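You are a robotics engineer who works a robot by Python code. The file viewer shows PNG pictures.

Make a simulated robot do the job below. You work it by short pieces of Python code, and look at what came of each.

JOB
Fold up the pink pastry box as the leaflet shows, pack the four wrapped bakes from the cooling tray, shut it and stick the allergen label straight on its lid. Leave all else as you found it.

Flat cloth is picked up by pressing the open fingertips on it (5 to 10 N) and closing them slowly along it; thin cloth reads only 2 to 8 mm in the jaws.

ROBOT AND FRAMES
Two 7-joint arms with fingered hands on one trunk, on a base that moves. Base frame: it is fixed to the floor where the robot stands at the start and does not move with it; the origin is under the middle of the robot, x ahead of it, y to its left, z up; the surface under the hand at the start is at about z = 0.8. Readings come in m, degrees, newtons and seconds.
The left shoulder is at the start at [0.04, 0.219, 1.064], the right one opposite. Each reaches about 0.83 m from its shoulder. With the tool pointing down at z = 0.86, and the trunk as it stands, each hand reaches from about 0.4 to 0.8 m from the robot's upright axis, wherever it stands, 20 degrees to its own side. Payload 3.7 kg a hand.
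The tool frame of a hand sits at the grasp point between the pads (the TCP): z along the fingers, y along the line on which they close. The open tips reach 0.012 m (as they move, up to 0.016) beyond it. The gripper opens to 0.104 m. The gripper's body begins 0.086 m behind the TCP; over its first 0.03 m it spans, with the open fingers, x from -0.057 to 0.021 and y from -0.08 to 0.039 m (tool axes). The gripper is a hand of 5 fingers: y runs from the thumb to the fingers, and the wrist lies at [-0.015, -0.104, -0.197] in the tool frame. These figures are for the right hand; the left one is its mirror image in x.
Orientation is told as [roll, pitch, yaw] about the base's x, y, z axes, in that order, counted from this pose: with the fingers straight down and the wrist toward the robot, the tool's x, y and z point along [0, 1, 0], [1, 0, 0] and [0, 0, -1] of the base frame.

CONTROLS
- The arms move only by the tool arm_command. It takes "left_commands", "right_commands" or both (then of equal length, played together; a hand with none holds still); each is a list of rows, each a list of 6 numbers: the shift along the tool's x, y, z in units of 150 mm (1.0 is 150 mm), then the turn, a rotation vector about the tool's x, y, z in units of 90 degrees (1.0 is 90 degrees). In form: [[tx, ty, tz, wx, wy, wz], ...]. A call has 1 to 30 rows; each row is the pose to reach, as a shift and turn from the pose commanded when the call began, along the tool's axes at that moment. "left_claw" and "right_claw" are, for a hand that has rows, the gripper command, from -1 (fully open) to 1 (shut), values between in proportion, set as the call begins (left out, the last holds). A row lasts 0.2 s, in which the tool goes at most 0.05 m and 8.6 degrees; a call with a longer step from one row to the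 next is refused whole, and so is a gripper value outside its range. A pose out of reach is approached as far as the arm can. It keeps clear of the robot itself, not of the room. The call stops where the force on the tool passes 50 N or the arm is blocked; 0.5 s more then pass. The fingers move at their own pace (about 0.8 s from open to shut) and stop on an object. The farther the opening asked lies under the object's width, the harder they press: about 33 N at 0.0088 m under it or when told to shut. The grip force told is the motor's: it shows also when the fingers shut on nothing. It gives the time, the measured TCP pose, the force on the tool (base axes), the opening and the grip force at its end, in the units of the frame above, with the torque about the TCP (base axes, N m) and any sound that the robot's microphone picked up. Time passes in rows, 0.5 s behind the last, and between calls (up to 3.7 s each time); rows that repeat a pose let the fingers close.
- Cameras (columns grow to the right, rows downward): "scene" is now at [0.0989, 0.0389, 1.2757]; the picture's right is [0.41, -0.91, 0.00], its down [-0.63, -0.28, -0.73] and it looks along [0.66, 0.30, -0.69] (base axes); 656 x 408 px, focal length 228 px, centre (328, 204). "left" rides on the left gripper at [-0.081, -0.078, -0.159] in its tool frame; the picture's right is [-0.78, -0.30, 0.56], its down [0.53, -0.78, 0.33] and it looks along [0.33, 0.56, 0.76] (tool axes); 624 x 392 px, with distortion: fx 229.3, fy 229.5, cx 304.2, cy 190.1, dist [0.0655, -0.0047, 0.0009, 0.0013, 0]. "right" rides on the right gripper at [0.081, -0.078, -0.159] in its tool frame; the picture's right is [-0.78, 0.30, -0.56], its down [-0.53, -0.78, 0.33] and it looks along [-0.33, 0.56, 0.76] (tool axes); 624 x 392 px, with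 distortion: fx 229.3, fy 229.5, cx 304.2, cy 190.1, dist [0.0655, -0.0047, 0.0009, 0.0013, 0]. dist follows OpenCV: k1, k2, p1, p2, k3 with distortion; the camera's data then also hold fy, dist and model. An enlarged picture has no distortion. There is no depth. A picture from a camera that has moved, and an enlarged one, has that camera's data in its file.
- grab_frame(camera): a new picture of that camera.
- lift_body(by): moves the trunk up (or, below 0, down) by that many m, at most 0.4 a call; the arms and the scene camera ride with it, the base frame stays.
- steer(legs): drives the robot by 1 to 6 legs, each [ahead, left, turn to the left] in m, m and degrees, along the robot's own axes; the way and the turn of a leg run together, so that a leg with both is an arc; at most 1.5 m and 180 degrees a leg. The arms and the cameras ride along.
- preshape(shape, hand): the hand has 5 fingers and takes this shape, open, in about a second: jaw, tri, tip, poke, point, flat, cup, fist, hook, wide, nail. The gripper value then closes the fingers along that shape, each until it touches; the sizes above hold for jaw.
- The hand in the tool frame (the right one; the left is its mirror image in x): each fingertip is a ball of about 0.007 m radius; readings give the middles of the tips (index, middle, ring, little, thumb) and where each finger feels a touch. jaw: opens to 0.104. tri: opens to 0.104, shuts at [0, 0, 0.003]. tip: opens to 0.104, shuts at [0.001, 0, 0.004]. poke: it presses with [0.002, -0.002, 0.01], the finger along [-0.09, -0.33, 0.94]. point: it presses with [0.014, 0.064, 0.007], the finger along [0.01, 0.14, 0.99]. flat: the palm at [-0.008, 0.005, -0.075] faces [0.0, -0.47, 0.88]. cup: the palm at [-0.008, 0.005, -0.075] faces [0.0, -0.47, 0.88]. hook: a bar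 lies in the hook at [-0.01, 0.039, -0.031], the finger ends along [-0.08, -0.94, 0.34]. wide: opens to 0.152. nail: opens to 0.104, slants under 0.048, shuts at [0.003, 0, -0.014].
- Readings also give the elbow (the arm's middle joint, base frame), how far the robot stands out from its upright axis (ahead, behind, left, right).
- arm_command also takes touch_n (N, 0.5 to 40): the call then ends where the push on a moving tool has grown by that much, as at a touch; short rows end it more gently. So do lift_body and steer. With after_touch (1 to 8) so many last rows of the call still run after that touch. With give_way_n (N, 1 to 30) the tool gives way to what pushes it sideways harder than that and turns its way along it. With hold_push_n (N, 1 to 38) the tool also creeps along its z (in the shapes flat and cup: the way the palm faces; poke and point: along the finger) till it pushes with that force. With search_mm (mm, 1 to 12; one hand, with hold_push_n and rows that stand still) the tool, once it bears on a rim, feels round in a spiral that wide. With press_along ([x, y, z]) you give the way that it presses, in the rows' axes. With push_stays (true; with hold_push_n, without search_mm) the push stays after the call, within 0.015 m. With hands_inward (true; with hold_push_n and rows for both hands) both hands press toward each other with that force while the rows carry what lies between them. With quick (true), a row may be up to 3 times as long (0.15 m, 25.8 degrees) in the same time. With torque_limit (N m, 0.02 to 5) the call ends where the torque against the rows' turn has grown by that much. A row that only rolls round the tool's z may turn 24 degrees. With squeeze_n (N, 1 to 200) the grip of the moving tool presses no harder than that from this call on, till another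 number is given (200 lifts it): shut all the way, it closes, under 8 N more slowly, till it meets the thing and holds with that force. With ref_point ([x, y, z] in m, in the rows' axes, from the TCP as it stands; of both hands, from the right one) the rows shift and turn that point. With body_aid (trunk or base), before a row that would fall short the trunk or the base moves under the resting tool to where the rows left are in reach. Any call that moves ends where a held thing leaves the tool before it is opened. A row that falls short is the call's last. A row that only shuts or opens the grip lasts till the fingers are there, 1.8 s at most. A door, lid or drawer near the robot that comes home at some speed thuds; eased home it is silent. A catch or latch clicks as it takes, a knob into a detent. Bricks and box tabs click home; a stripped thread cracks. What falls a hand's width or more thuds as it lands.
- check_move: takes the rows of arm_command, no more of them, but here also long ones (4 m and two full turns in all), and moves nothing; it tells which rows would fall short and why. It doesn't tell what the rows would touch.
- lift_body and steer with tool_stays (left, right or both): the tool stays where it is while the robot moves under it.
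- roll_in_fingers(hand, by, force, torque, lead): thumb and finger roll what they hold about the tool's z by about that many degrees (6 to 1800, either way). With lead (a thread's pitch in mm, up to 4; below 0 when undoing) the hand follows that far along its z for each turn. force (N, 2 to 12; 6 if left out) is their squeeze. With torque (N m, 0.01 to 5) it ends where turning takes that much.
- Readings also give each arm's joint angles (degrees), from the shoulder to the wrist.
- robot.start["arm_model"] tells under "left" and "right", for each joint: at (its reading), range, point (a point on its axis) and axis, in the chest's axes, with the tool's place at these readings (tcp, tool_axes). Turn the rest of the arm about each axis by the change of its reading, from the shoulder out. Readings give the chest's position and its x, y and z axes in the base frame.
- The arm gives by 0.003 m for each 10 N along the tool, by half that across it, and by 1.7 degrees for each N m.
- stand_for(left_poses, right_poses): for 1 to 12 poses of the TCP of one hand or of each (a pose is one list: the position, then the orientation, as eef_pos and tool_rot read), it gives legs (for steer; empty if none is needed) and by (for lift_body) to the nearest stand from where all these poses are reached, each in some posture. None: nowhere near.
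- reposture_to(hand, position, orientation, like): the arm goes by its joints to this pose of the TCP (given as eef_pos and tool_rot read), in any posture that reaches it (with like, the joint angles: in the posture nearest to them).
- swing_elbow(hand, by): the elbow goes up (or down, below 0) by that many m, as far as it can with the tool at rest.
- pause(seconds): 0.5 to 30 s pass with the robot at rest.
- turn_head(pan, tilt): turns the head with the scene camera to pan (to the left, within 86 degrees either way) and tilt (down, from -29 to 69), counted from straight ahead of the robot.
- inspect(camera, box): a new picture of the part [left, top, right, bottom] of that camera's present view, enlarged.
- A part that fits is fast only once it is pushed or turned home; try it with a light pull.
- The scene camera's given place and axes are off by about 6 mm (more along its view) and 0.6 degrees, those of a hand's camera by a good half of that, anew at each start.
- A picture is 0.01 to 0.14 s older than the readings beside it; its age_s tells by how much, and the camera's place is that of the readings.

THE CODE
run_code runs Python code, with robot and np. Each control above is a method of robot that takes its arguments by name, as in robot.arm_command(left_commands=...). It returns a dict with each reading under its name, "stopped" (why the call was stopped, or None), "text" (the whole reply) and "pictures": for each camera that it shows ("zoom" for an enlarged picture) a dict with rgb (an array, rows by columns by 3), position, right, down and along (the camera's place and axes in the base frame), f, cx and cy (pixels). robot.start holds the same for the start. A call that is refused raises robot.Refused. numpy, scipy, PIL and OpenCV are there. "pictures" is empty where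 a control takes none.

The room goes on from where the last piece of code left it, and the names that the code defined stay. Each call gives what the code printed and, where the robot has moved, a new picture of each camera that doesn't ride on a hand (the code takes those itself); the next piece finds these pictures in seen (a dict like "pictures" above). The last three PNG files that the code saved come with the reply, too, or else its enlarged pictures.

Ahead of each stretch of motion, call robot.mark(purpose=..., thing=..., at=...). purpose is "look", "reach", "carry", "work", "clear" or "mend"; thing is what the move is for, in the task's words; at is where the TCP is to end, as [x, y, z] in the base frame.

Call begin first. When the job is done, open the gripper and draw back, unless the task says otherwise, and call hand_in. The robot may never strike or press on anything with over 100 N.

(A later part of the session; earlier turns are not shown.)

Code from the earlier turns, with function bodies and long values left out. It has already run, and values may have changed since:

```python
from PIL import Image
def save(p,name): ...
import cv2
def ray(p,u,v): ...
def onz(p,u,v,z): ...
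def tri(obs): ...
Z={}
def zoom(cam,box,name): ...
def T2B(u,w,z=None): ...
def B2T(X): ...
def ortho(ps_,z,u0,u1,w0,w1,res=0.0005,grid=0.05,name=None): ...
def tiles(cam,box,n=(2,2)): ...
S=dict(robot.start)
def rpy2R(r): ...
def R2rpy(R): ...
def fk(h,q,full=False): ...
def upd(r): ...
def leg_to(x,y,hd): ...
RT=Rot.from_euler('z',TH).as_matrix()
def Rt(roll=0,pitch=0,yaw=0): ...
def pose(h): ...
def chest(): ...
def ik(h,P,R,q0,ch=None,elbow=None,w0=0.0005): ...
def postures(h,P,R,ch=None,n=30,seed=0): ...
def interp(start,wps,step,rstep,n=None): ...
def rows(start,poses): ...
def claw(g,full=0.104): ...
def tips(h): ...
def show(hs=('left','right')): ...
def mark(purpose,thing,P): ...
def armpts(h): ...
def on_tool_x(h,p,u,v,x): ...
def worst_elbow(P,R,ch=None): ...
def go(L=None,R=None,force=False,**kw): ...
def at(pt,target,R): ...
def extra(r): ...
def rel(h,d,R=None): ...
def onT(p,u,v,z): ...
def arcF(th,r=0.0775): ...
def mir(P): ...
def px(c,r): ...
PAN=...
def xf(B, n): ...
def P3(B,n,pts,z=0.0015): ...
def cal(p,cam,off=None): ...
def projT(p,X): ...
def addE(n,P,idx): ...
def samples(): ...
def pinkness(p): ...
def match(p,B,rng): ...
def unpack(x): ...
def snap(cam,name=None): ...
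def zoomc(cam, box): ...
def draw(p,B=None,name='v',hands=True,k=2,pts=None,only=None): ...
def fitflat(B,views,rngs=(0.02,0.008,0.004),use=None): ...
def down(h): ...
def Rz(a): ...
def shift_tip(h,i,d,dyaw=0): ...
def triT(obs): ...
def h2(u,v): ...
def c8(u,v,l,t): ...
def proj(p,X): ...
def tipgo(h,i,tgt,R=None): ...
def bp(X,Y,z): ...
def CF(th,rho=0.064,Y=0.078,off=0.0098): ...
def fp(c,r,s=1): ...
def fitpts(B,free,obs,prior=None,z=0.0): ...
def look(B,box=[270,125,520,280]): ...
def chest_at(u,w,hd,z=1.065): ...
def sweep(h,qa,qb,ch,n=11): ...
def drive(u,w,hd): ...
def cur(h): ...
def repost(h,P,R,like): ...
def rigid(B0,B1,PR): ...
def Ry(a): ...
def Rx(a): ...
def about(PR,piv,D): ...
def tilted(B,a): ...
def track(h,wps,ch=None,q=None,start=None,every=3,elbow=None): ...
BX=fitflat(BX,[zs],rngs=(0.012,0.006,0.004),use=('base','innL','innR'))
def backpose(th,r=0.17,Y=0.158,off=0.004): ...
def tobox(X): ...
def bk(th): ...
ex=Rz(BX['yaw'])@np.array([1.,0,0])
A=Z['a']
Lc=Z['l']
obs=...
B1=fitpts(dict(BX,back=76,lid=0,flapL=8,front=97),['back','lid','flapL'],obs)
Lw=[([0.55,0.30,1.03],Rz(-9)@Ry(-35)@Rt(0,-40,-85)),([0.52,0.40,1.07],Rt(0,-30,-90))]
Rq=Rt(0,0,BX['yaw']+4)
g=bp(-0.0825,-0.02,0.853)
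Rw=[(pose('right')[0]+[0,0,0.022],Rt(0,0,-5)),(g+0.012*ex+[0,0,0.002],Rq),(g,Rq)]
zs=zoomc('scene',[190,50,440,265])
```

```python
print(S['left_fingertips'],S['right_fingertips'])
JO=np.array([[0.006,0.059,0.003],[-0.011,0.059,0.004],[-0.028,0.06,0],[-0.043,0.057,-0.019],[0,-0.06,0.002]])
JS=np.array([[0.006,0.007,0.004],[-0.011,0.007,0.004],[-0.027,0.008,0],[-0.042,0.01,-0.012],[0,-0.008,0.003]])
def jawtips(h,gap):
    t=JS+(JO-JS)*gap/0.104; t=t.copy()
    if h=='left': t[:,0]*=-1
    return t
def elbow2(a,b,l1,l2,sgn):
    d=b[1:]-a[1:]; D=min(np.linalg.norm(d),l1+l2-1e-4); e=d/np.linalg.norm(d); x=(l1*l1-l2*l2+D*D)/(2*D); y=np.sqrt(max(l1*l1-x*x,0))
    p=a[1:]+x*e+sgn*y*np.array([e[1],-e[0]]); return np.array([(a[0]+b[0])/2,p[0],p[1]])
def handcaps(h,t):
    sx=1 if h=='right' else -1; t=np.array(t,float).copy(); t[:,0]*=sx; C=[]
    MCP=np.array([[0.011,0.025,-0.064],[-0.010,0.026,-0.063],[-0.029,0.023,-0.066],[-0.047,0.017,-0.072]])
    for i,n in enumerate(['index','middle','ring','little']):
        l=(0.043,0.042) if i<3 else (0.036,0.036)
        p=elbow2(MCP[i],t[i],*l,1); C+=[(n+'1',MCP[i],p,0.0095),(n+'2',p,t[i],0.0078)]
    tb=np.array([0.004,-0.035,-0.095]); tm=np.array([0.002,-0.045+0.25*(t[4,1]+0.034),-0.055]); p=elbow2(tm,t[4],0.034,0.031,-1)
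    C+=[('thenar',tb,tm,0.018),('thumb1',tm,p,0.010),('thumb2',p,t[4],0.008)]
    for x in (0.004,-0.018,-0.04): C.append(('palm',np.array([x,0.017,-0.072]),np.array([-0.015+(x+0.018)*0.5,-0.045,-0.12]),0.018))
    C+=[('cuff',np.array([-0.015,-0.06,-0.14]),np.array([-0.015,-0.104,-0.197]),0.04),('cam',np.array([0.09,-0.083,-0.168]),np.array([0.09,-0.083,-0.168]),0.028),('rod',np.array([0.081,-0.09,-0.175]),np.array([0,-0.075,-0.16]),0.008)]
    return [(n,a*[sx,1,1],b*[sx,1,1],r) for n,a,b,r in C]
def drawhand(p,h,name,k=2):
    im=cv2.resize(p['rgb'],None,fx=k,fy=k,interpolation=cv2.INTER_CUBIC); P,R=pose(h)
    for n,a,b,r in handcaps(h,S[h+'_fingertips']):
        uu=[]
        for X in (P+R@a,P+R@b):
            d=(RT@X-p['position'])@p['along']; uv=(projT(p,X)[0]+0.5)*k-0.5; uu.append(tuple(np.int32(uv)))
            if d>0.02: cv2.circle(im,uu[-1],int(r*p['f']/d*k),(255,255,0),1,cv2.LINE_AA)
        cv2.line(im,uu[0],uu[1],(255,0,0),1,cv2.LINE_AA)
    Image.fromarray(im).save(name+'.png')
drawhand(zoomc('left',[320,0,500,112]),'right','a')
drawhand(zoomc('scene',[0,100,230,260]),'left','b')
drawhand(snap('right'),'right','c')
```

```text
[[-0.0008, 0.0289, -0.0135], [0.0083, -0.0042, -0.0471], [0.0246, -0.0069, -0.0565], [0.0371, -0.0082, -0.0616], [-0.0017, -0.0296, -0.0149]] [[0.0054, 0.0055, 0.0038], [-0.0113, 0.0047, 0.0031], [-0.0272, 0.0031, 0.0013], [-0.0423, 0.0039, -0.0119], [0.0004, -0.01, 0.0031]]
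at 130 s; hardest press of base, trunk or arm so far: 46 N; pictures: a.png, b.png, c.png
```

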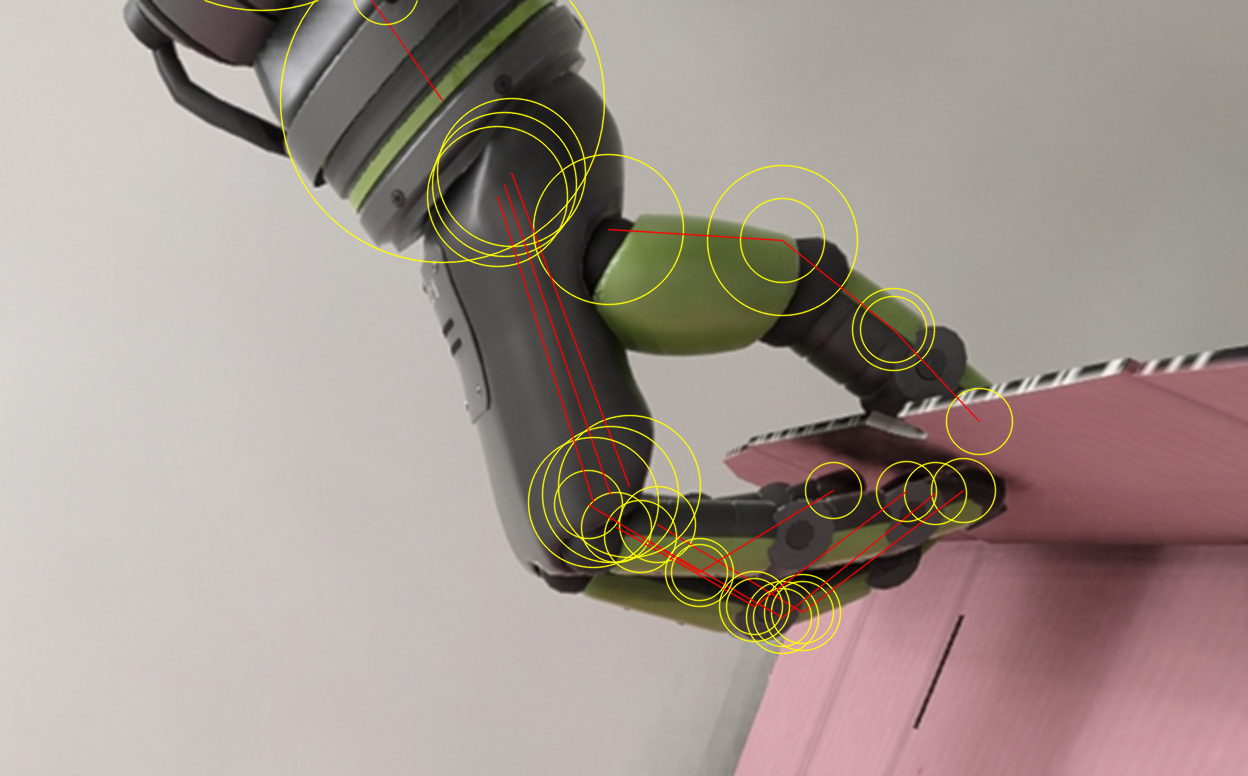

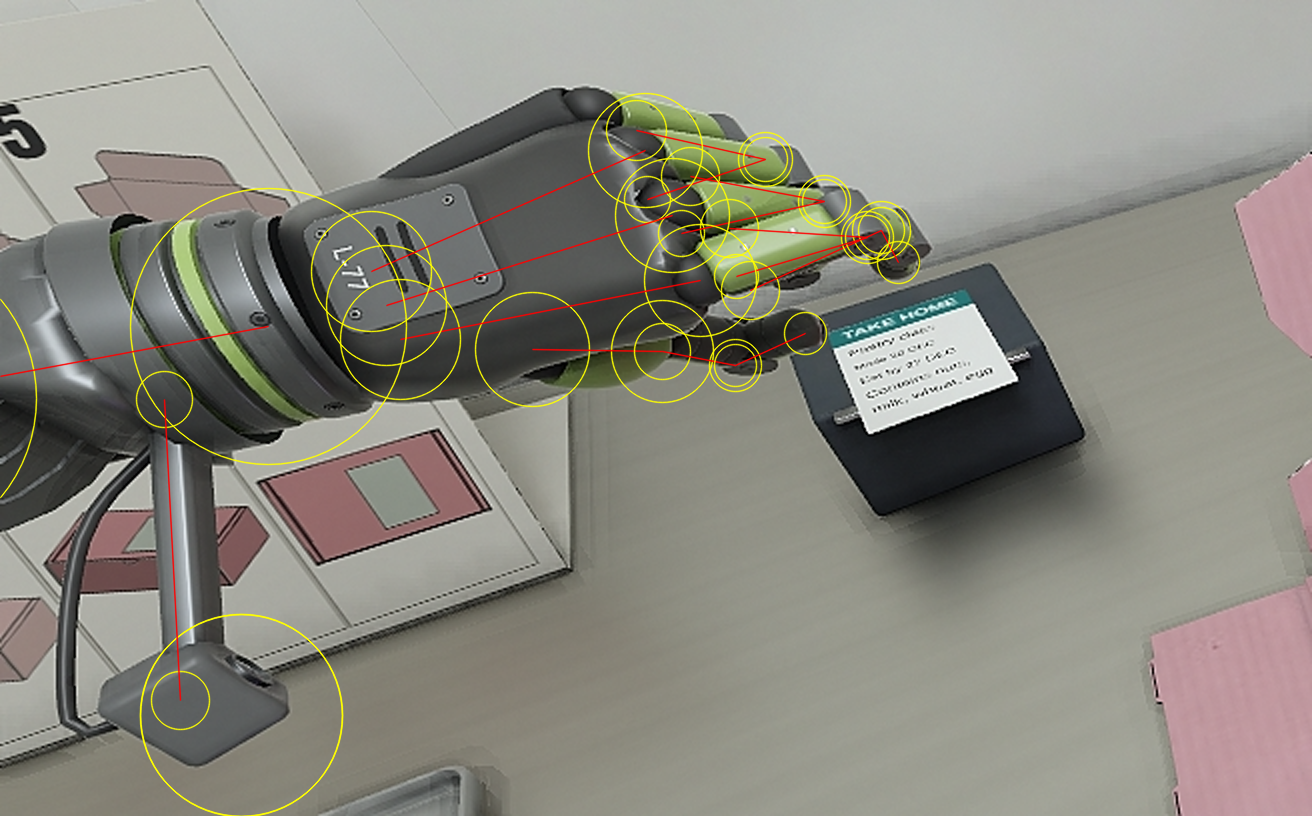

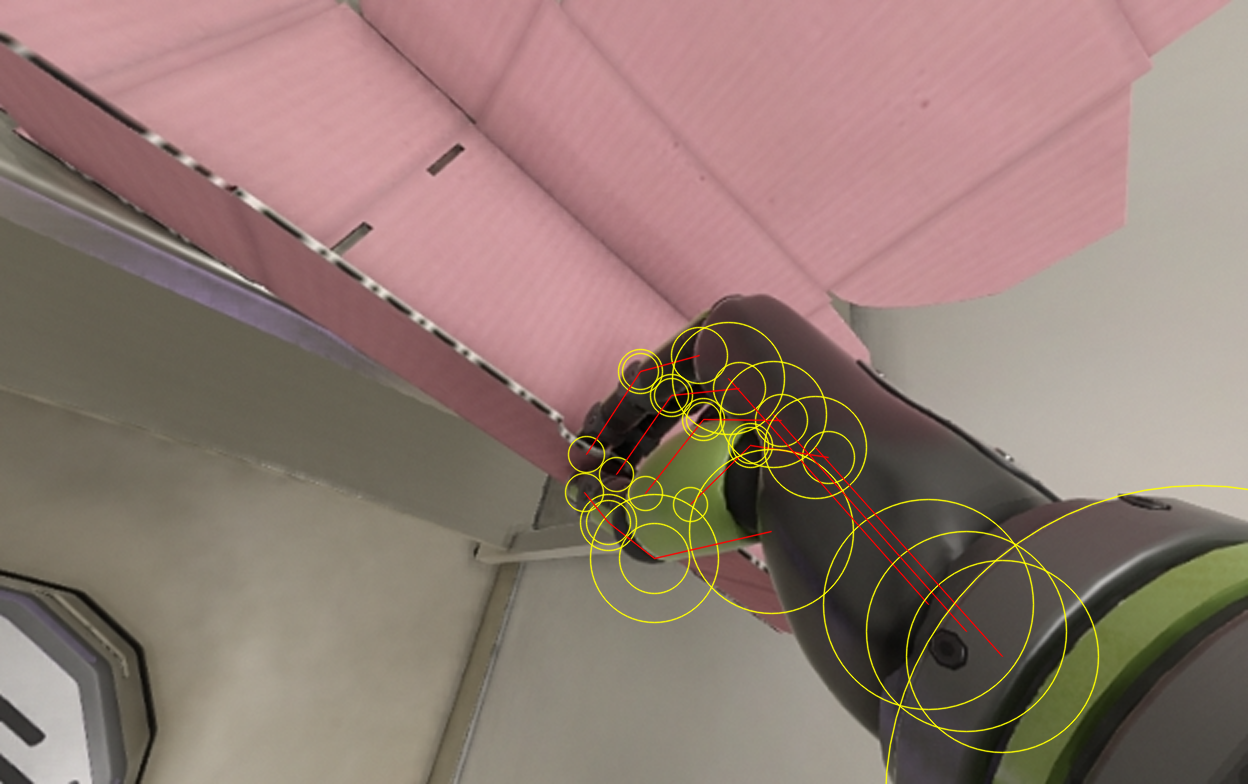

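```python
def handcaps(h,t):
    sx=1 if h=='right' else -1; t=np.array(t,float).copy(); t[:,0]*=sx; C=[]
    MCP=np.array([[0.012,0.034,-0.074],[-0.009,0.036,-0.074],[-0.028,0.031,-0.076],[-0.046,0.024,-0.080]])
    for i,n in enumerate(['index','middle','ring','little']):
        l=(0.050,0.044) if i<3 else (0.042,0.036)
        p=elbow2(MCP[i],t[i],*l,1); C+=[(n+'1',MCP[i],p,0.0095),(n+'2',p,t[i],0.0075)]
    tb=np.array([0.004,-0.03,-0.095]); tm=np.array([0.002,-0.041+0.33*(t[4,1]+0.034),-0.052]); p=elbow2(tm,t[4],0.034,0.027,-1)
    C+=[('thenar',tb,tm,0.015),('thumb1',tm,p,0.010),('thumb2',p,t[4],0.0075)]
    for x in (0.005,-0.018,-0.04): C.append(('palm',np.array([x,0.025,-0.080]),np.array([-0.015+(x+0.018)*0.6,-0.042,-0.118]),0.017))
    C+=[('cuff',np.array([-0.015,-0.062,-0.143]),np.array([-0.015,-0.104,-0.197]),0.039),('cam',np.array([0.088,-0.089,-0.166]),np.array([0.088,-0.089,-0.166]),0.024),('rod',np.array([0.081,-0.09,-0.17]),np.array([0,-0.08,-0.165]),0.008)]
    return [(n,a*[sx,1,1],b*[sx,1,1],r) for n,a,b,r in C]
def hpts(h,PR,t):
    N=[];X=[];r_=[]
    for n,a,b,r in handcaps(h,t):
        for s in np.linspace(0,1,7): N.append(n); X.append(a+(b-a)*s); r_.append(r)
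    return np.array(N),np.array(X)@PR[1].T+PR[0],np.array(r_)
def polyd(P,poly):
    poly=np.array(poly); A=poly; Bq=np.roll(poly,-1,0); d=Bq-A
    t=np.clip(((P[:,None]-A)*d).sum(2)/(d*d).sum(1),0,1); D=np.linalg.norm(P[:,None]-A-t[...,None]*d,axis=2).min(1)
    c=((A[:,1]>P[:,None,1])!=(Bq[:,1]>P[:,None,1]))&(P[:,None,0]<d[:,0]*(P[:,None,1]-A[:,1])/(d[:,1]+1e-12)+A[:,0])
    return np.where(c.sum(1)%2==1,0,D)
def boxd(X,lo,hi): return np.linalg.norm(np.maximum(np.maximum(np.array(lo)-X,X-np.array(hi)),0),axis=1)
OBS={'table':([0.380,-0.32,0.76],[1.01,1.1,0.800]),'holder':([0.695,0.22,0.8],[0.85,0.35,0.882]),'tray':([0.385,0.52,0.8],[0.66,0.92,0.815]),'bakes':([0.40,0.60,0.8],[0.65,0.92,0.845]),'wall':([-1,-1,0],[2,-0.361,2])}
def clear(h,PR,t,B,lim=0.008,other=None,skip=()):
    N,X,r=hpts(h,PR,t); out={}
    def add(n,d):
        for k in set(N[d<lim]): out[(str(k),n)]=round(float(d[N==k].min())*1000)
    for n,poly in PAN.items():
        if n in skip: continue
        R_,t_=xf(B,n); Q=(X-t_)@R_; add(n,np.hypot(polyd(Q[:,:2],poly),Q[:,2])-r-0.0015)
    for n,(lo,hi) in OBS.items():
        if n not in skip: add(n,boxd(X,lo,hi)-r)
    if other is not None:
        N2,X2,r2=hpts(*other); add('other',(np.linalg.norm(X[:,None]-X2,axis=2)-r2).min(1)-r-0.01)
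    return ' '.join('%s/%s:%d'%(a,b,v) for (a,b),v in sorted(out.items(),key=lambda kv:kv[1])[:7])
def bpB(B,X,Y,z): 
    p=P3(dict(u=B['u'],w=B['w'],yaw=B['yaw']),'base',(X,Y))[0]; p[2]=z; return p
B1=dict(u=0.425,w=0.19,yaw=0,front=85,back=73,lid=1,flapL=7)
# lid push
def lidpush(B,th,gap=0.07,r=0.236,Y=0.085,off=0.009):
    t=np.radians(th); c=bpB(B,0.0795+r*np.cos(t)+off*np.sin(t),Y,0.8015+r*np.sin(t)-off*np.cos(t))
    lean=np.interp(th,[73,135],[12,-32]); yw=np.interp(th,[73,135],[-100,-104])
    return at(jawtips('left',gap)[0],c,Rz(B['yaw'])@Ry(lean)@Rt(0,-40,yw))
HR=at([0,0,0.003],bpB(B1,0.012,-0.25,0.810),Rt(0,0,30))
for th in (73,85,100,115,125,135):
    B=dict(B1,back=th,lid=0); PR=lidpush(B1,th)
    print(th,np.round(PR[0],3),np.round(R2rpy(PR[1])),'wr',np.round(PR[0]+PR[1]@[0.015,-0.104,-0.197],3),clear('left',PR,jawtips('left',0.07),B,0.012))
    print('    R',clear('right',HR,jawtips('right',0.075),B,0.015,skip=('table','innR')))
print(np.round(jawtips('right',0.075)@HR[1].T+HR[0]-[0.425,0.19,0.8],3))
```

```text
73 [0.589 0.308 0.998] [-16. -41. -90.] wr [0.656 0.508 1.07 ] index1/tuck:-8 index2/tuck:-6 index2/lid:2 middle1/tuck:11
    R index2/rimR:7 index2/outR:12
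85 [0.545 0.308 1.011] [ -5. -41. -98.] wr [0.603 0.507 1.091] index1/tuck:-5 index2/tuck:-3 index2/lid:2
    R index2/rimR:7 index1/earBR:12 index2/outR:12 index2/earBR:14
100 [0.488 0.307 1.013] [   9.  -38. -107.] wr [0.534 0.506 1.103] index1/tuck:-1 index2/tuck:0 index2/lid:2
    R index1/earBR:4 index2/earBR:6 index2/rimR:7 index2/outR:12
115 [0.433 0.307 1.   ] [  21.  -34. -116.] wr [0.465 0.505 1.098] index2/tuck:0 index2/lid:2 index1/tuck:2
    R index1/earBR:3 index2/earBR:5 index2/rimR:7 index2/outR:12
125 [0.399 0.307 0.984] [  28.  -31. -120.] wr [0.42  0.504 1.086] index2/tuck:0 index2/lid:2 index1/tuck:4
    R index2/rimR:7 index2/earBR:8 index1/earBR:8 index2/outR:12
135 [0.369 0.307 0.961] [  35.  -27. -124.] wr [0.379 0.503 1.067] index2/tuck:0 index2/lid:2 index1/tuck:7
    R index2/rimR:7 index2/earBR:11 index2/outR:12 index1/earBR:15
[[ 0.048 -0.223  0.01 ]
 [ 0.056 -0.237  0.009]
 [ 0.065 -0.251  0.013]
 [ 0.071 -0.265  0.03 ]
 [-0.027 -0.273  0.011]]
at 130 s; hardest press of base, trunk or arm so far: 46 N; pictures: none, as the robot has not moved
```

```python
def lidpush(B,th,gap=0.07,r=0.236,Y=0.085,off=0.009):
    t=np.radians(th); c=bpB(B,0.0795+r*np.cos(t)+off*np.sin(t),Y,0.8015+r*np.sin(t)-off*np.cos(t))
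    lean=np.interp(th,[73,135],[27,-30]); yw=-99
    return at(jawtips('left',gap)[0],c,Rz(B['yaw'])@Ry(lean)@Rt(0,-40,yw))
for th in (73,100,135):
    B=dict(B1,back=th,lid=0); PR=lidpush(B1,th)
    print(th,np.round(PR[0],3),np.round(R2rpy(PR[1])),'wr',np.round(PR[0]+PR[1]@[0.015,-0.104,-0.197],3),clear('left',PR,jawtips('left',0.07),B,0.012))
SG={'left':1,'right':-1}; LR={'left':'L','right':'R'}
def earB(h,B,a,gap=0.09,r=0.056,zz=0.046,off=0.009,pitch=-24):
    s=SG[h]; n='earB'+LR[h]; b=dict(B); b[n]=a
    c=P3(b,n,(0.0795+zz,s*(0.1209+r)),-off)[0]
    yw=np.interp(a,[0,60,128],[-90,-72,-40])
    return at(jawtips(h,gap)[0],c,Rz(B['yaw'])@Ry(np.interp(a,[0,70],[14,0]))@Rt(0,pitch,s*yw))
def earF(h,B,a,gap=0.09,r=0.054,zz=0.040,off=0.009,pitch=-36):
    s=SG[h]; n='earF'+LR[h]; b=dict(B); b[n]=a
    c=P3(b,n,(-0.0795-zz,s*(0.1209+r)),-off)[0]
    yw=np.interp(a,[0,128],[-65,-85])
    return at(jawtips(h,gap)[4],c,Rz(B['yaw'])@Rt(0,pitch,s*yw))
def holdbase(h,B,gap=0.08,X=-0.007,Y=0.105,yw=62):
    s=SG[h]; return at([0,0,0.003],bpB(B,X,s*Y,0.810),Rz(B['yaw'])@Rt(0,0,-s*yw))
B2=dict(B1,back=84)
H2=holdbase('right',B2)
print('hold',np.round(jawtips('right',0.08)@H2[1].T+H2[0]-[0.425,0.19,0.8],3).tolist(),clear('right',H2,jawtips('right',0.08),B2,0.015,skip=('table','base','outR')))
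for a in (0,20,40,60,80,100,128):
    bk_=np.interp(a,[0,60,128],[95,88,80]); B=dict(B2,back=bk_,earBL=a); PR=earB('left',B,a)
    print('BL',a,np.round(PR[0],3),'wr',np.round(PR[0]+PR[1]@[0.015,-0.104,-0.197],3),clear('left',PR,jawtips('left',0.09),B,0.012,other=('right',H2,jawtips('right',0.08))))
for a in (0,20,40,60,80,100,128):
    B=dict(B2,earBL=88,earFL=a); PR=earF('left',B,a)
    print('FL',a,np.round(PR[0],3),'wr',np.round(PR[0]+PR[1]@[0.015,-0.104,-0.197],3),clear('left',PR,jawtips('left',0.09),B,0.012,other=('right',H2,jawtips('right',0.08))))
```

```text
73 [0.581 0.308 0.998] [-35. -39. -76.] wr [0.661 0.509 1.051] index2/tuck:0 index2/lid:2 index1/tuck:4 thumb2/flapL:11
100 [0.483 0.308 1.011] [ -3. -40. -97.] wr [0.533 0.509 1.093] index2/tuck:0 index2/lid:2 index1/tuck:5 thumb2/flapL:9
135 [0.366 0.308 0.959] [  35.  -30. -119.] wr [0.365 0.509 1.056] index2/tuck:0 index2/lid:2 thumb2/flapL:6 index1/tuck:7 thumb1/flapL:12
hold [[0.01, -0.061, 0.01], [0.025, -0.069, 0.009], [0.04, -0.076, 0.013], [0.052, -0.084, 0.03], [-0.03, -0.147, 0.011]] 
BL 0 [0.511 0.416 0.829] wr [0.559 0.591 0.959] thumb2/innL:-2 thumb2/table:-1 index2/earBL:0
BL 20 [0.489 0.416 0.829] wr [0.51  0.591 0.965] thumb2/innL:-4 thumb2/table:-1 index2/earBL:0
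BL 40 [0.469 0.409 0.83 ] wr [0.462 0.583 0.969] thumb2/innL:-3 index2/earBL:0 thumb2/table:0 index1/earBL:11
BL 60 [0.452 0.395 0.831] wr [0.417 0.566 0.97 ] thumb2/innL:-2 index2/earBL:-1 thumb2/table:1 ring1/flapL:9 index1/earBL:11 ring2/flapL:11
BL 80 [0.437 0.376 0.833] wr [0.37  0.538 0.971] index2/earBL:-1 thumb2/innL:-1 thumb2/table:2 middle2/earBL:10 thumb2/rimL:11 index1/earBL:12
BL 100 [0.429 0.353 0.835] wr [0.336 0.502 0.973] index2/earBL:0 thumb2/outL:1 thumb2/rimL:2 thumb2/innL:4 thumb2/table:4 middle2/earBL:7
BL 128 [0.43  0.319 0.837] wr [0.306 0.443 0.975] index2/earBL:0 middle2/earBL:3 thumb2/outL:3 thumb2/table:6 ring2/earBL:8
FL 0 [0.351 0.327 0.873] wr [0.28  0.515 0.972] thumb2/earFL:0 thumb1/earFL:7
FL 20 [0.367 0.326 0.875] wr [0.307 0.517 0.973] thumb2/earFL:0
FL 40 [0.383 0.319 0.877] wr [0.333 0.513 0.975] thumb2/earFL:0
FL 60 [0.395 0.306 0.878] wr [0.356 0.502 0.976] thumb2/earFL:0
FL 80 [0.402 0.288 0.879] wr [0.374 0.487 0.977] thumb2/earFL:0
FL 100 [0.403 0.269 0.879] wr [0.386 0.469 0.977] thumb2/earFL:0
FL 128 [0.394 0.243 0.878] wr [0.391 0.444 0.977] thumb2/earFL:0
at 130 s; hardest press of base, trunk or arm so far: 46 N; pictures: none, as the robot has not moved
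```

```python
GE=0.07
def earB(h,B,a,gap=GE,r=0.056,zz=0.048,off=0.009,pitch=-20):
    s=SG[h]; n='earB'+LR[h]; b=dict(B); b[n]=a
    c=P3(b,n,(0.0795+zz,s*(0.1209+r)),-off)[0]
    yw=np.interp(a,[0,60,128],[-90,-68,-34])
    return at(jawtips(h,gap)[0],c,Rz(B['yaw'])@Ry(np.interp(a,[0,70],[16,0]))@Rt(0,pitch,s*yw))
def earF(h,B,a,gap=GE,r=0.054,zz=0.046,off=0.009,pitch=-42):
    s=SG[h]; n='earF'+LR[h]; b=dict(B); b[n]=a
    c=P3(b,n,(-0.0795-zz,s*(0.1209+r)),-off)[0]
    yw=np.interp(a,[0,128],[-62,-85])
    return at(jawtips(h,gap)[4],c,Rz(B['yaw'])@Rt(0,pitch,s*yw))
def wr(h,PR): return np.round(PR[0]+PR[1]@[0.015*SG[h],-0.104,-0.197],3)
for a in (0,20,40,60,80,100,128):
    bk_=np.interp(a,[0,60,128],[95,88,80]); B=dict(B2,back=bk_,earBL=a); PR=earB('left',B,a)
    print('BL',a,np.round(PR[0],3),wr('left',PR),clear('left',PR,jawtips('left',GE),B,0.012,other=('right',H2,jawtips('right',0.08))))
for a in (0,20,40,60,80,100,128):
    B=dict(B2,earBL=88,earFL=a); PR=earF('left',B,a)
    print('FL',a,np.round(PR[0],3),wr('left',PR),clear('left',PR,jawtips('left',GE),B,0.012,other=('right',H2,jawtips('right',0.08))))
GS=0.058
def sideB(h,B,a):
    n=LR[h]; b=dict(B); b['out'+n]=min(a,90); b['rim'+n]=max(a-90,0)/2; b['inn'+n]=max(a-90,0)/2; return b
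def sideT(h,B,a,gap=GS,off=0.009,ins=0.015,X=-0.060):
    s=SG[h]; b=sideB(h,B,a); X=np.interp(a,[20,90],[X,-0.035]); ins=np.interp(a,[0,90],[ins,0.02])
    c=P3(b,'inn'+LR[h],(X,s*(0.2868-ins)),-off)[0]
    yw=np.interp(a,[0,90],[-58,-80]); pt=np.interp(a,[0,60],[-47,-40])
    return at(jawtips(h,gap)[4],c,Rz(B['yaw'])@Rt(0,pt,s*yw))
def sideF(h,B,psi,gap=GS,r=0.055,X=-0.008,pitch=None,dY=0):
    s=SG[h]; t=np.radians(psi); Y=0.1205-r*np.sin(t)+0.009*np.cos(t)+dY; z=0.883+r*np.cos(t)+0.009*np.sin(t)
    D=gap+0.0145
    if pitch is None: pitch=-min(35,np.degrees(np.arccos(min(1,(0.134-Y)/D))))
    return at(jawtips(h,gap)[1],bpB(B,X,s*Y,z),Rz(B['yaw'])@Rt(0,pitch,-s*90))
B3=dict(B2,earBL=88,earFL=88,earBR=88,earFR=88)
for a in (0,10,30,60,90,120,150,170):
    PR=sideT('left',B3,a); print('A',a,np.round(PR[0],3),wr('left',PR),clear('left',PR,jawtips('left',GS),sideB('left',B3,a),0.012,other=('right',H2,jawtips('right',0.08))))
for psi in (20,45,70,90,105,120):
    PR=sideF('left',B3,psi); print('C',psi,np.round(PR[0],3),np.round(R2rpy(PR[1])),wr('left',PR),'thumb',np.round(PR[0]+PR[1]@jawtips('left',GS)[4]-[.425,.19,.8],3),clear('left',PR,jawtips('left',GS),sideB('left',B3,90+psi),0.012,other=('right',H2,jawtips('right',0.08))))
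```

```text
BL 0 [0.512 0.408 0.838] [0.568 0.573 0.977] index2/earBL:0
BL 20 [0.49  0.408 0.838] [0.514 0.573 0.986] index2/earBL:0 index1/flapL:7 index2/flapL:9 thumb2/innL:12
BL 40 [0.469 0.4   0.839] [0.46  0.564 0.99 ] index2/earBL:-1 middle1/flapL:6 middle2/flapL:8 index1/earBL:9 index1/flapL:12
BL 60 [0.452 0.387 0.84 ] [0.41  0.545 0.991] index2/earBL:-4 ring1/flapL:1 ring2/flapL:3 middle2/earBL:9 index1/earBL:9 middle1/flapL:11
BL 80 [0.438 0.367 0.842] [0.364 0.515 0.992] index2/earBL:-4 little1/flapL:6 middle2/earBL:7 little2/flapL:8 index1/earBL:9 ring1/flapL:9 ring2/flapL:11
BL 100 [0.431 0.344 0.845] [0.332 0.477 0.994] index2/earBL:-4 middle2/earBL:5 index1/earBL:11 middle1/earBL:12
BL 128 [0.434 0.311 0.846] [0.305 0.416 0.996] index2/earBL:-2 middle2/earBL:3 ring2/earBL:11 middle1/earBL:12
FL 0 [0.347 0.338 0.877] [0.262 0.53  0.954] thumb2/earFL:0 thumb1/earFL:10
FL 20 [0.364 0.337 0.879] [0.291 0.534 0.955] thumb2/earFL:0
FL 40 [0.38 0.33 0.88] [0.32  0.53  0.957] thumb2/earFL:0
FL 60 [0.393 0.317 0.881] [0.345 0.521 0.958] thumb2/earFL:0
FL 80 [0.4   0.3   0.882] [0.365 0.506 0.959] thumb2/earFL:0
FL 100 [0.401 0.28  0.883] [0.38  0.489 0.959] thumb2/earFL:0
FL 128 [0.392 0.254 0.882] [0.389 0.464 0.959] thumb2/earFL:0
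A 0 [0.377 0.442 0.821] [0.276 0.632 0.88 ] thumb1/innL:-3 thumb2/innL:-2 thumb2/table:8
A 10 [0.377 0.44  0.847] [0.284 0.633 0.909] thumb2/innL:0 thumb1/innL:0
A 30 [0.379 0.422 0.894] [0.305 0.62  0.966] thumb2/innL:0 thumb1/innL:5
A 60 [0.387 0.368 0.948] [0.34  0.57  1.032] thumb2/innL:0
A 90 [0.395 0.296 0.971] [0.374 0.502 1.055] thumb2/innL:0
A 120 [0.395 0.264 0.967] [0.374 0.47  1.051] thumb2/innL:0
A 150 [0.395 0.239 0.949] [0.374 0.444 1.033] thumb2/innL:0
A 170 [0.395 0.228 0.93 ] [0.374 0.434 1.014] thumb2/innL:0 thumb1/innL:9
C 20 [0.406 0.332 0.92 ] [ -0. -35. -90.] [0.421 0.53  1.022] thumb [-0.019  0.171  0.097] index2/innL:-3 middle2/innL:-3 ring2/innL:0
C 45 [0.406 0.31  0.911] [ -0. -35. -90.] [0.421 0.508 1.013] thumb [-0.019  0.149  0.088] index2/innL:-3 middle2/innL:-3 ring2/innL:1
C 70 [0.406 0.295 0.895] [ -0. -31. -90.] [0.421 0.486 1.01 ] thumb [-0.019  0.135  0.074] middle2/innL:-3 index2/innL:-2 ring2/innL:1 thumb2/outL:3 thumb2/earFL:4 thumb2/rimL:5 thumb2/innL:10
C 90 [0.406 0.291 0.884] [  0. -19. -90.] [0.421 0.454 1.036] thumb [-0.019  0.135  0.07 ] middle2/innL:-3 index2/innL:-2 ring2/innL:2 thumb2/earFL:3 thumb2/outL:3 thumb2/rimL:8
C 105 [0.406 0.291 0.87 ] [  0. -18. -90.] [0.421 0.45  1.025] thumb [-0.019  0.135  0.056] index2/innL:-2 middle2/innL:-2 ring2/innL:2 thumb2/earFL:3 thumb2/outL:3
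C 120 [0.406 0.293 0.852] [  0. -25. -90.] [0.421 0.471 0.986] thumb [-0.019  0.135  0.034] index2/innL:-2 middle2/innL:-2 ring2/innL:1 thumb2/earFL:3 thumb2/outL:3 little2/innL:9
at 130 s; hardest press of base, trunk or arm so far: 46 N; pictures: none, as the robot has not moved
```

```python
def mind(h,PR,t,B,pan,excl=()):
    N,X,r=hpts(h,PR,t); m=~np.isin(N,excl); d=1
    for n in pan:
        R_,t_=xf(B,n); Q=(X[m]-t_)@R_; d=min(d,(np.hypot(polyd(Q[:,:2],PAN[n]),Q[:,2])-r[m]-0.0015).min())
    return d
for a in (0,20,40,60,80,100,128):
    bk_=np.interp(a,[0,60,128],[95,88,80]); B=dict(B2,back=bk_,earBL=a); res=[]
    c=P3(B,'earBL',(0.0795+0.048,0.1209+0.059),-0.009)[0]
    for pt in (-20,-24,-28):
      for yw in range(-100,-20,8):
        for ln in (-16,-8,0,8,16):
            PR=at(jawtips('left',GE)[0],c,Ry(ln)@Rt(0,pt,yw)); t=jawtips('left',GE)
            if mind('left',PR,t,B,['earBL'])<-0.0025: continue
            res.append((round(1000*min(mind('left',PR,t,B,['flapL','lid','back']),0.004+mind('left',PR,t,B,['outL','innL'])),1),pt,yw,ln))
    print(a,sorted(res)[::-1][:7])
```

```text
0 [(np.float64(26.1), -20, -60, 16), (np.float64(23.9), -20, -52, 16), (np.float64(23.3), -20, -68, 16), (np.float64(23.1), -24, -52, 16), (np.float64(21.2), -20, -100, 16), (np.float64(20.6), -20, -60, 8), (np.float64(20.5), -24, -44, 16)]
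20 [(np.float64(14.5), -28, -44, 16), (np.float64(14.5), -28, -52, 16), (np.float64(13.8), -28, -60, 16), (np.float64(13.6), -24, -52, 16), (np.float64(13.5), -28, -36, 16), (np.float64(13.3), -24, -44, 16), (np.float64(13.2), -24, -60, 16)]
40 [(np.float64(14.6), -20, -44, 0), (np.float64(14.2), -20, -36, 0), (np.float64(13.8), -20, -28, 0), (np.float64(13.6), -24, -60, 8), (np.float64(13.3), -24, -52, 8), (np.float64(13.1), -20, -52, 0), (np.float64(13.0), -28, -28, 8)]
60 [(np.float64(19.8), -24, -28, 8), (np.float64(19.1), -28, -28, 16), (np.float64(17.8), -24, -36, 8), (np.float64(17.5), -20, -28, 8), (np.float64(17.4), -28, -36, 16), (np.float64(17.1), -24, -28, 16), (np.float64(16.4), -20, -28, 0)]
80 [(np.float64(22.2), -24, -28, 8), (np.float64(21.0), -28, -28, 16), (np.float64(19.4), -20, -28, 8), (np.float64(18.4), -24, -28, 16), (np.float64(18.0), -24, -36, 8), (np.float64(17.4), -28, -28, 8), (np.float64(17.2), -28, -36, 16)]
100 [(np.float64(21.0), -28, -28, 16), (np.float64(19.8), -28, -28, 8), (np.float64(19.0), -28, -36, 8), (np.float64(17.9), -28, -44, 8), (np.float64(17.2), -28, -36, 16), (np.float64(16.9), -20, -60, -8), (np.float64(15.9), -24, -28, 0)]
128 [(np.float64(23.1), -20, -28, 0), (np.float64(22.9), -20, -36, 0), (np.float64(22.6), -24, -28, 8), (np.float64(21.5), -28, -28, 8), (np.float64(20.6), -28, -36, 8), (np.float64(18.4), -24, -36, 8), (np.float64(17.6), -24, -28, 0)]
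at 130 s; hardest press of base, trunk or arm so far: 46 N; pictures: none, as the robot has not moved
```

```python
def earB(h,B,a,gap=GE,r=0.057,zz=0.048,off=0.009,pitch=-23):
    s=SG[h]; n='earB'+LR[h]; b=dict(B); b[n]=a
    c=P3(b,n,(0.0795+zz,s*(0.1209+r)),-off)[0]
    yw=np.interp(a,[0,60,128],[-60,-40,-32])
    return at(jawtips(h,gap)[0],c,Rz(B['yaw'])@Ry(np.interp(a,[0,60,128],[16,9,4]))@Rt(0,pitch,s*yw))
for a in (0,20,40,60,80,100,128):
    bk_=np.interp(a,[0,60,128],[95,88,80]); B=dict(B2,back=bk_,earBL=a); PR=earB('left',B,a)
    print('BL',a,np.round(PR[0],3),wr('left',PR),clear('left',PR,jawtips('left',GE),B,0.012,other=('right',H2,jawtips('right',0.08))))
print(S['trunk travel left (down, up)'])
def seq(h):
    o=[]
    if h=='left': o+=[('lid%d'%t,lidpush(B1,t)) for t in (73,100,133)]
    else: o+=[('h1',HR),('h2',H2)]
    o+=[('B%d'%a,earB(h,B2,a)) for a in (0,60,128)]+[('F%d'%a,earF(h,B2,a)) for a in (0,128)]
    if h=='left': o+=[('h2',holdbase('left',B2))]
    o+=[('A%d'%a,sideT(h,B3,a)) for a in (0,60,170)]+[('C%d'%a,sideF(h,B3,a)) for a in (20,120)]
    return o
def evalstand(ch,v=False):
    for h in ('left','right'):
        q=np.array(S[h+'_joint angles']); prev=cur(h); row=[]
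        for n,PR in seq(h):
            for P,R in interp(prev,[PR],0.05,12,interp(prev,[PR],0.05,12)): q,e,a,el=ik(h,P,R,q,ch,w0=0.002)
            prev=PR; sh=ch[0]+ch[1]@np.array([0.04,SG[h]*0.222,0]); d=np.linalg.norm(wr(h,PR)-sh)
            row.append('%s d%.2f%s'%(n,d,' we%.2f'%worst_elbow(*PR,ch)[0] if h=='right' else ' ez%.2f'%el[2])+(' ERR%.3f'%e if e>0.002 or a>1 else '')+(' '+str(np.round(q).astype(int).tolist()) if v else ''))
        print(h,' | '.join(row))
evalstand(chest_at(0.02,0.31,-8,1.14),True)
```

```text
BL 0 [0.491 0.406 0.841] [0.46  0.563 0.997] index2/earBL:0
BL 20 [0.47  0.403 0.84 ] [0.414 0.551 0.999] index2/earBL:0 index1/flapL:11
BL 40 [0.449 0.394 0.841] [0.371 0.529 1.   ] index2/earBL:0 index1/flapL:9 index1/earBL:11 index2/flapL:11
BL 60 [0.433 0.377 0.842] [0.334 0.5   1.   ] index2/earBL:-1 index1/earBL:9
BL 80 [0.424 0.359 0.844] [0.316 0.476 1.   ] index2/earBL:-3 index1/earBL:9
BL 100 [0.422 0.338 0.846] [0.306 0.45  1.   ] index2/earBL:-3 middle2/earBL:9 index1/earBL:10
BL 128 [0.432 0.309 0.846] [0.303 0.413 0.996] index2/earBL:-2 middle2/earBL:4 middle1/earBL:12 ring2/earBL:12
[-0.304, 0.168]
left lid73 d0.58 ez1.05 [70, 26, -61, 45, 146, -82, -61] | lid100 d0.45 ez1.04 [61, 47, -57, 94, 138, -57, -65] | lid133 d0.29 ez1.04 [47, 63, -58, 130, 118, -31, -79] | B0 d0.41 ez1.05 [56, 62, -74, 104, 103, -32, -23] | B60 d0.28 ez1.00 [29, 60, -54, 132, 29, -47, 44] | B128 d0.28 ez0.92 [27, 40, -58, 134, 5, -68, 52] | F0 d0.25 ez1.00 [1, 65, -44, 139, -11, -9, 55] | F128 d0.35 ez1.04 [61, 53, -93, 117, -6, 10, 66] | h2 d0.34 ez1.20 [104, 29, -135, 119, 34, -27, 73] | A0 d0.34 ez1.10 [67, 78, -128, 120, -115, -41, 165] | A60 d0.28 ez1.17 ERR0.005 [116, 73, -147, 136, -101, -14, 172] | A170 d0.32 ez1.19 [104, 39, -135, 124, -72, -26, 155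] | C20 d0.35 ez1.21 ERR0.018 [114, 52, -147, 128, -100, -20, 172] | C120 d0.37 ez1.20 ERR0.007 [107, 36, -147, 118, -95, -19, 172]
right h1 d0.41 we-0.22 [80, 72, -102, 104, 86, -33, -8] | h2 d0.39 we-0.20 [79, 58, -101, 109, 94, -38, -27] | B0 d0.54 we-0.18 [68, 54, -81, 66, 137, -63, -69] | B60 d0.39 we-0.23 [67, 75, -90, 107, 114, -24, -38] | B128 d0.33 we-0.22 [46, 71, -71, 122, 44, -24, 29] | F0 d0.38 we-0.23 [-13, 69, -8, 111, 148, -46, -96] | F128 d0.44 we-0.20 [26, 49, -33, 96, 130, -68, -82] | A0 d0.49 we-0.23 [-2, 58, -9, 80, 148, -69, -104] | A60 d0.43 we-0.23 [17, 66, -17, 99, 141, -68, -79] | A170 d0.39 we-0.21 [29, 51, -33, 108, 125, -58, -67] | C20 d0.47 we-0.21 [37, 52, -32, 86, 130, -85, -79] | C120 d0.46 we-0.20 [36, 49, -39, 91, 118, -77, -77]
at 130 s; hardest press of base, trunk or arm so far: 46 N; pictures: none, as the robot has not moved
```

```python
BX=fitflat(BX,[snap('left'),zoomc('scene',[190,50,440,265])],(0.008,0.004),use=('base','innL','innR'))
PRr=rigid(BX,dict(B1,yaw=0),cur('right')); PRr=(PRr[0],Rz(2.0)@PRr[1])
Lw=lidpush(B1,69,Y=0.225)
print(np.round(PRr[0],3),np.round(R2rpy(PRr[1]),1),np.round(Lw[0],3))
Lmid=(np.array([0.565,0.40,1.02]),Rt(20,-38,-108))
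r=go(L=[Lmid,Lw],R=[PRr],step=0.03,check=True)
```

```text
fit {'u': 0.4378, 'w': -0.0305, 'yaw': -8.9787} 23 0.41627861396344673
[0.338 0.17  0.853] [ 0.  -0.2  5.7] [0.596 0.448 0.992]
11 every row is in reach
left fingertips at the last pose, as now bent (base frame): [[0.447, 0.598, 1.021], [0.45, 0.646, 1.017], [0.465, 0.656, 1.014], [0.477, 0.662, 1.011], [0.424, 0.638, 0.985]]
right fingertips at the last pose, as now bent (base frame): [[0.273, 0.27, 0.848], [0.28, 0.254, 0.849], [0.284, 0.239, 0.851], [0.29, 0.225, 0.864], [0.264, 0.259, 0.85]]
at 130 s; hardest press of base, trunk or arm so far: 46 N; pictures: scene, 303_zoom.png
```

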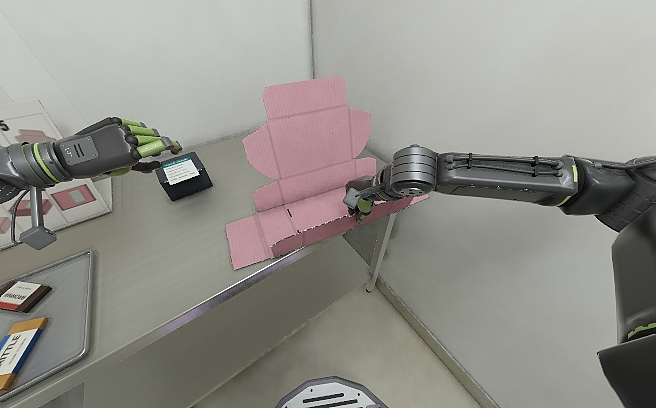

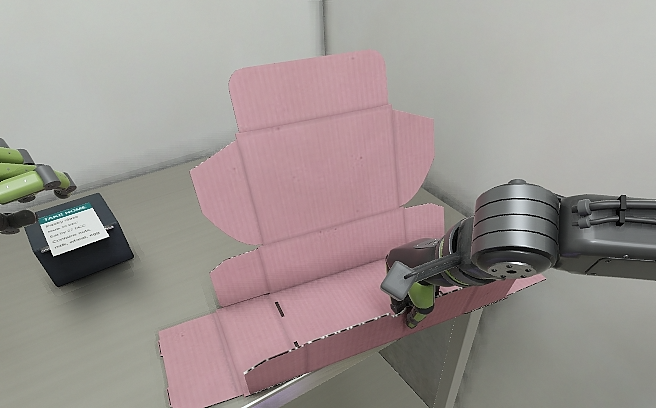

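```python
mark('carry','pink pastry box',PRr[0])
r=upd(robot.preshape(shape='jaw',hand='left')); extra(r)
r=go(L=[Lmid,Lw],R=[PRr],lg=0.07,step=0.03)
BX.update(u=0.425,w=0.19,yaw=0,front=83)
BX=fitflat(BX,[snap('left'),snap('right'),zoomc('scene',[120,50,440,330])],(0.02,0.008,0.004),use=('base','innL','innR'))
draw(zoomc('scene',[120,50,440,330]),BX,'a'); draw(snap('left'),BX,'l'); draw(snap('right'),BX,'r')
```

```text
stopped: None {'right_touch': [[0.0059, -0.0006, 0.005], [-0.0109, -0.0004, 0.0046], [-0.0268, -0.0024, 0.0015], None, [0.0005, -0.0038, 0.0021]]}
stopped: None {'right_touch': [[0.0077, 0.0027, 0.0049], [-0.01, -0.0024, 0.0022], [-0.026, -0.0049, -0.0013], None, [0.0, -0.0025, 0.0021]]}
left P [0.5957 0.4508 0.9935] rpy [-34.8 -38.8 -76.3] F [ 0.6 -0.2 -0.6] T [-0.03  0.02 -0.01] gap 0.071 ff 0.1 el [0.38 0.63 1.02] q [  66   60  -41   41  145 -105  -57]
right P [0.3398 0.1674 0.8531] rpy [0.3 0.  5.4] F [ 0.2  0.  -0.4] T [-0.   -0.04 -0.07] gap 0.0 ff 16.4 el [ 0.15 -0.14  1.06] q [ 89  19 -93 124  51 -78  78]
code26:46: RuntimeWarning: invalid value encountered in divide
  A=projT(q,P3(b,'base',SMp[ii])); T_=projT(q,P3(b,'base',SMp[ii]+0.002*np.c_[SMn[ii][:,1],-SMn[ii][:,0]]))-A; T_/=np.linalg.norm(T_,axis=1)[:,None]
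fit {'u': 0.4235, 'w': 0.1785, 'yaw': -2.7623} 6 0.3376037992249139
at 134 s; hardest press of base, trunk or arm so far: 46 N; pictures: scene, a.png, l.png, r.png
```

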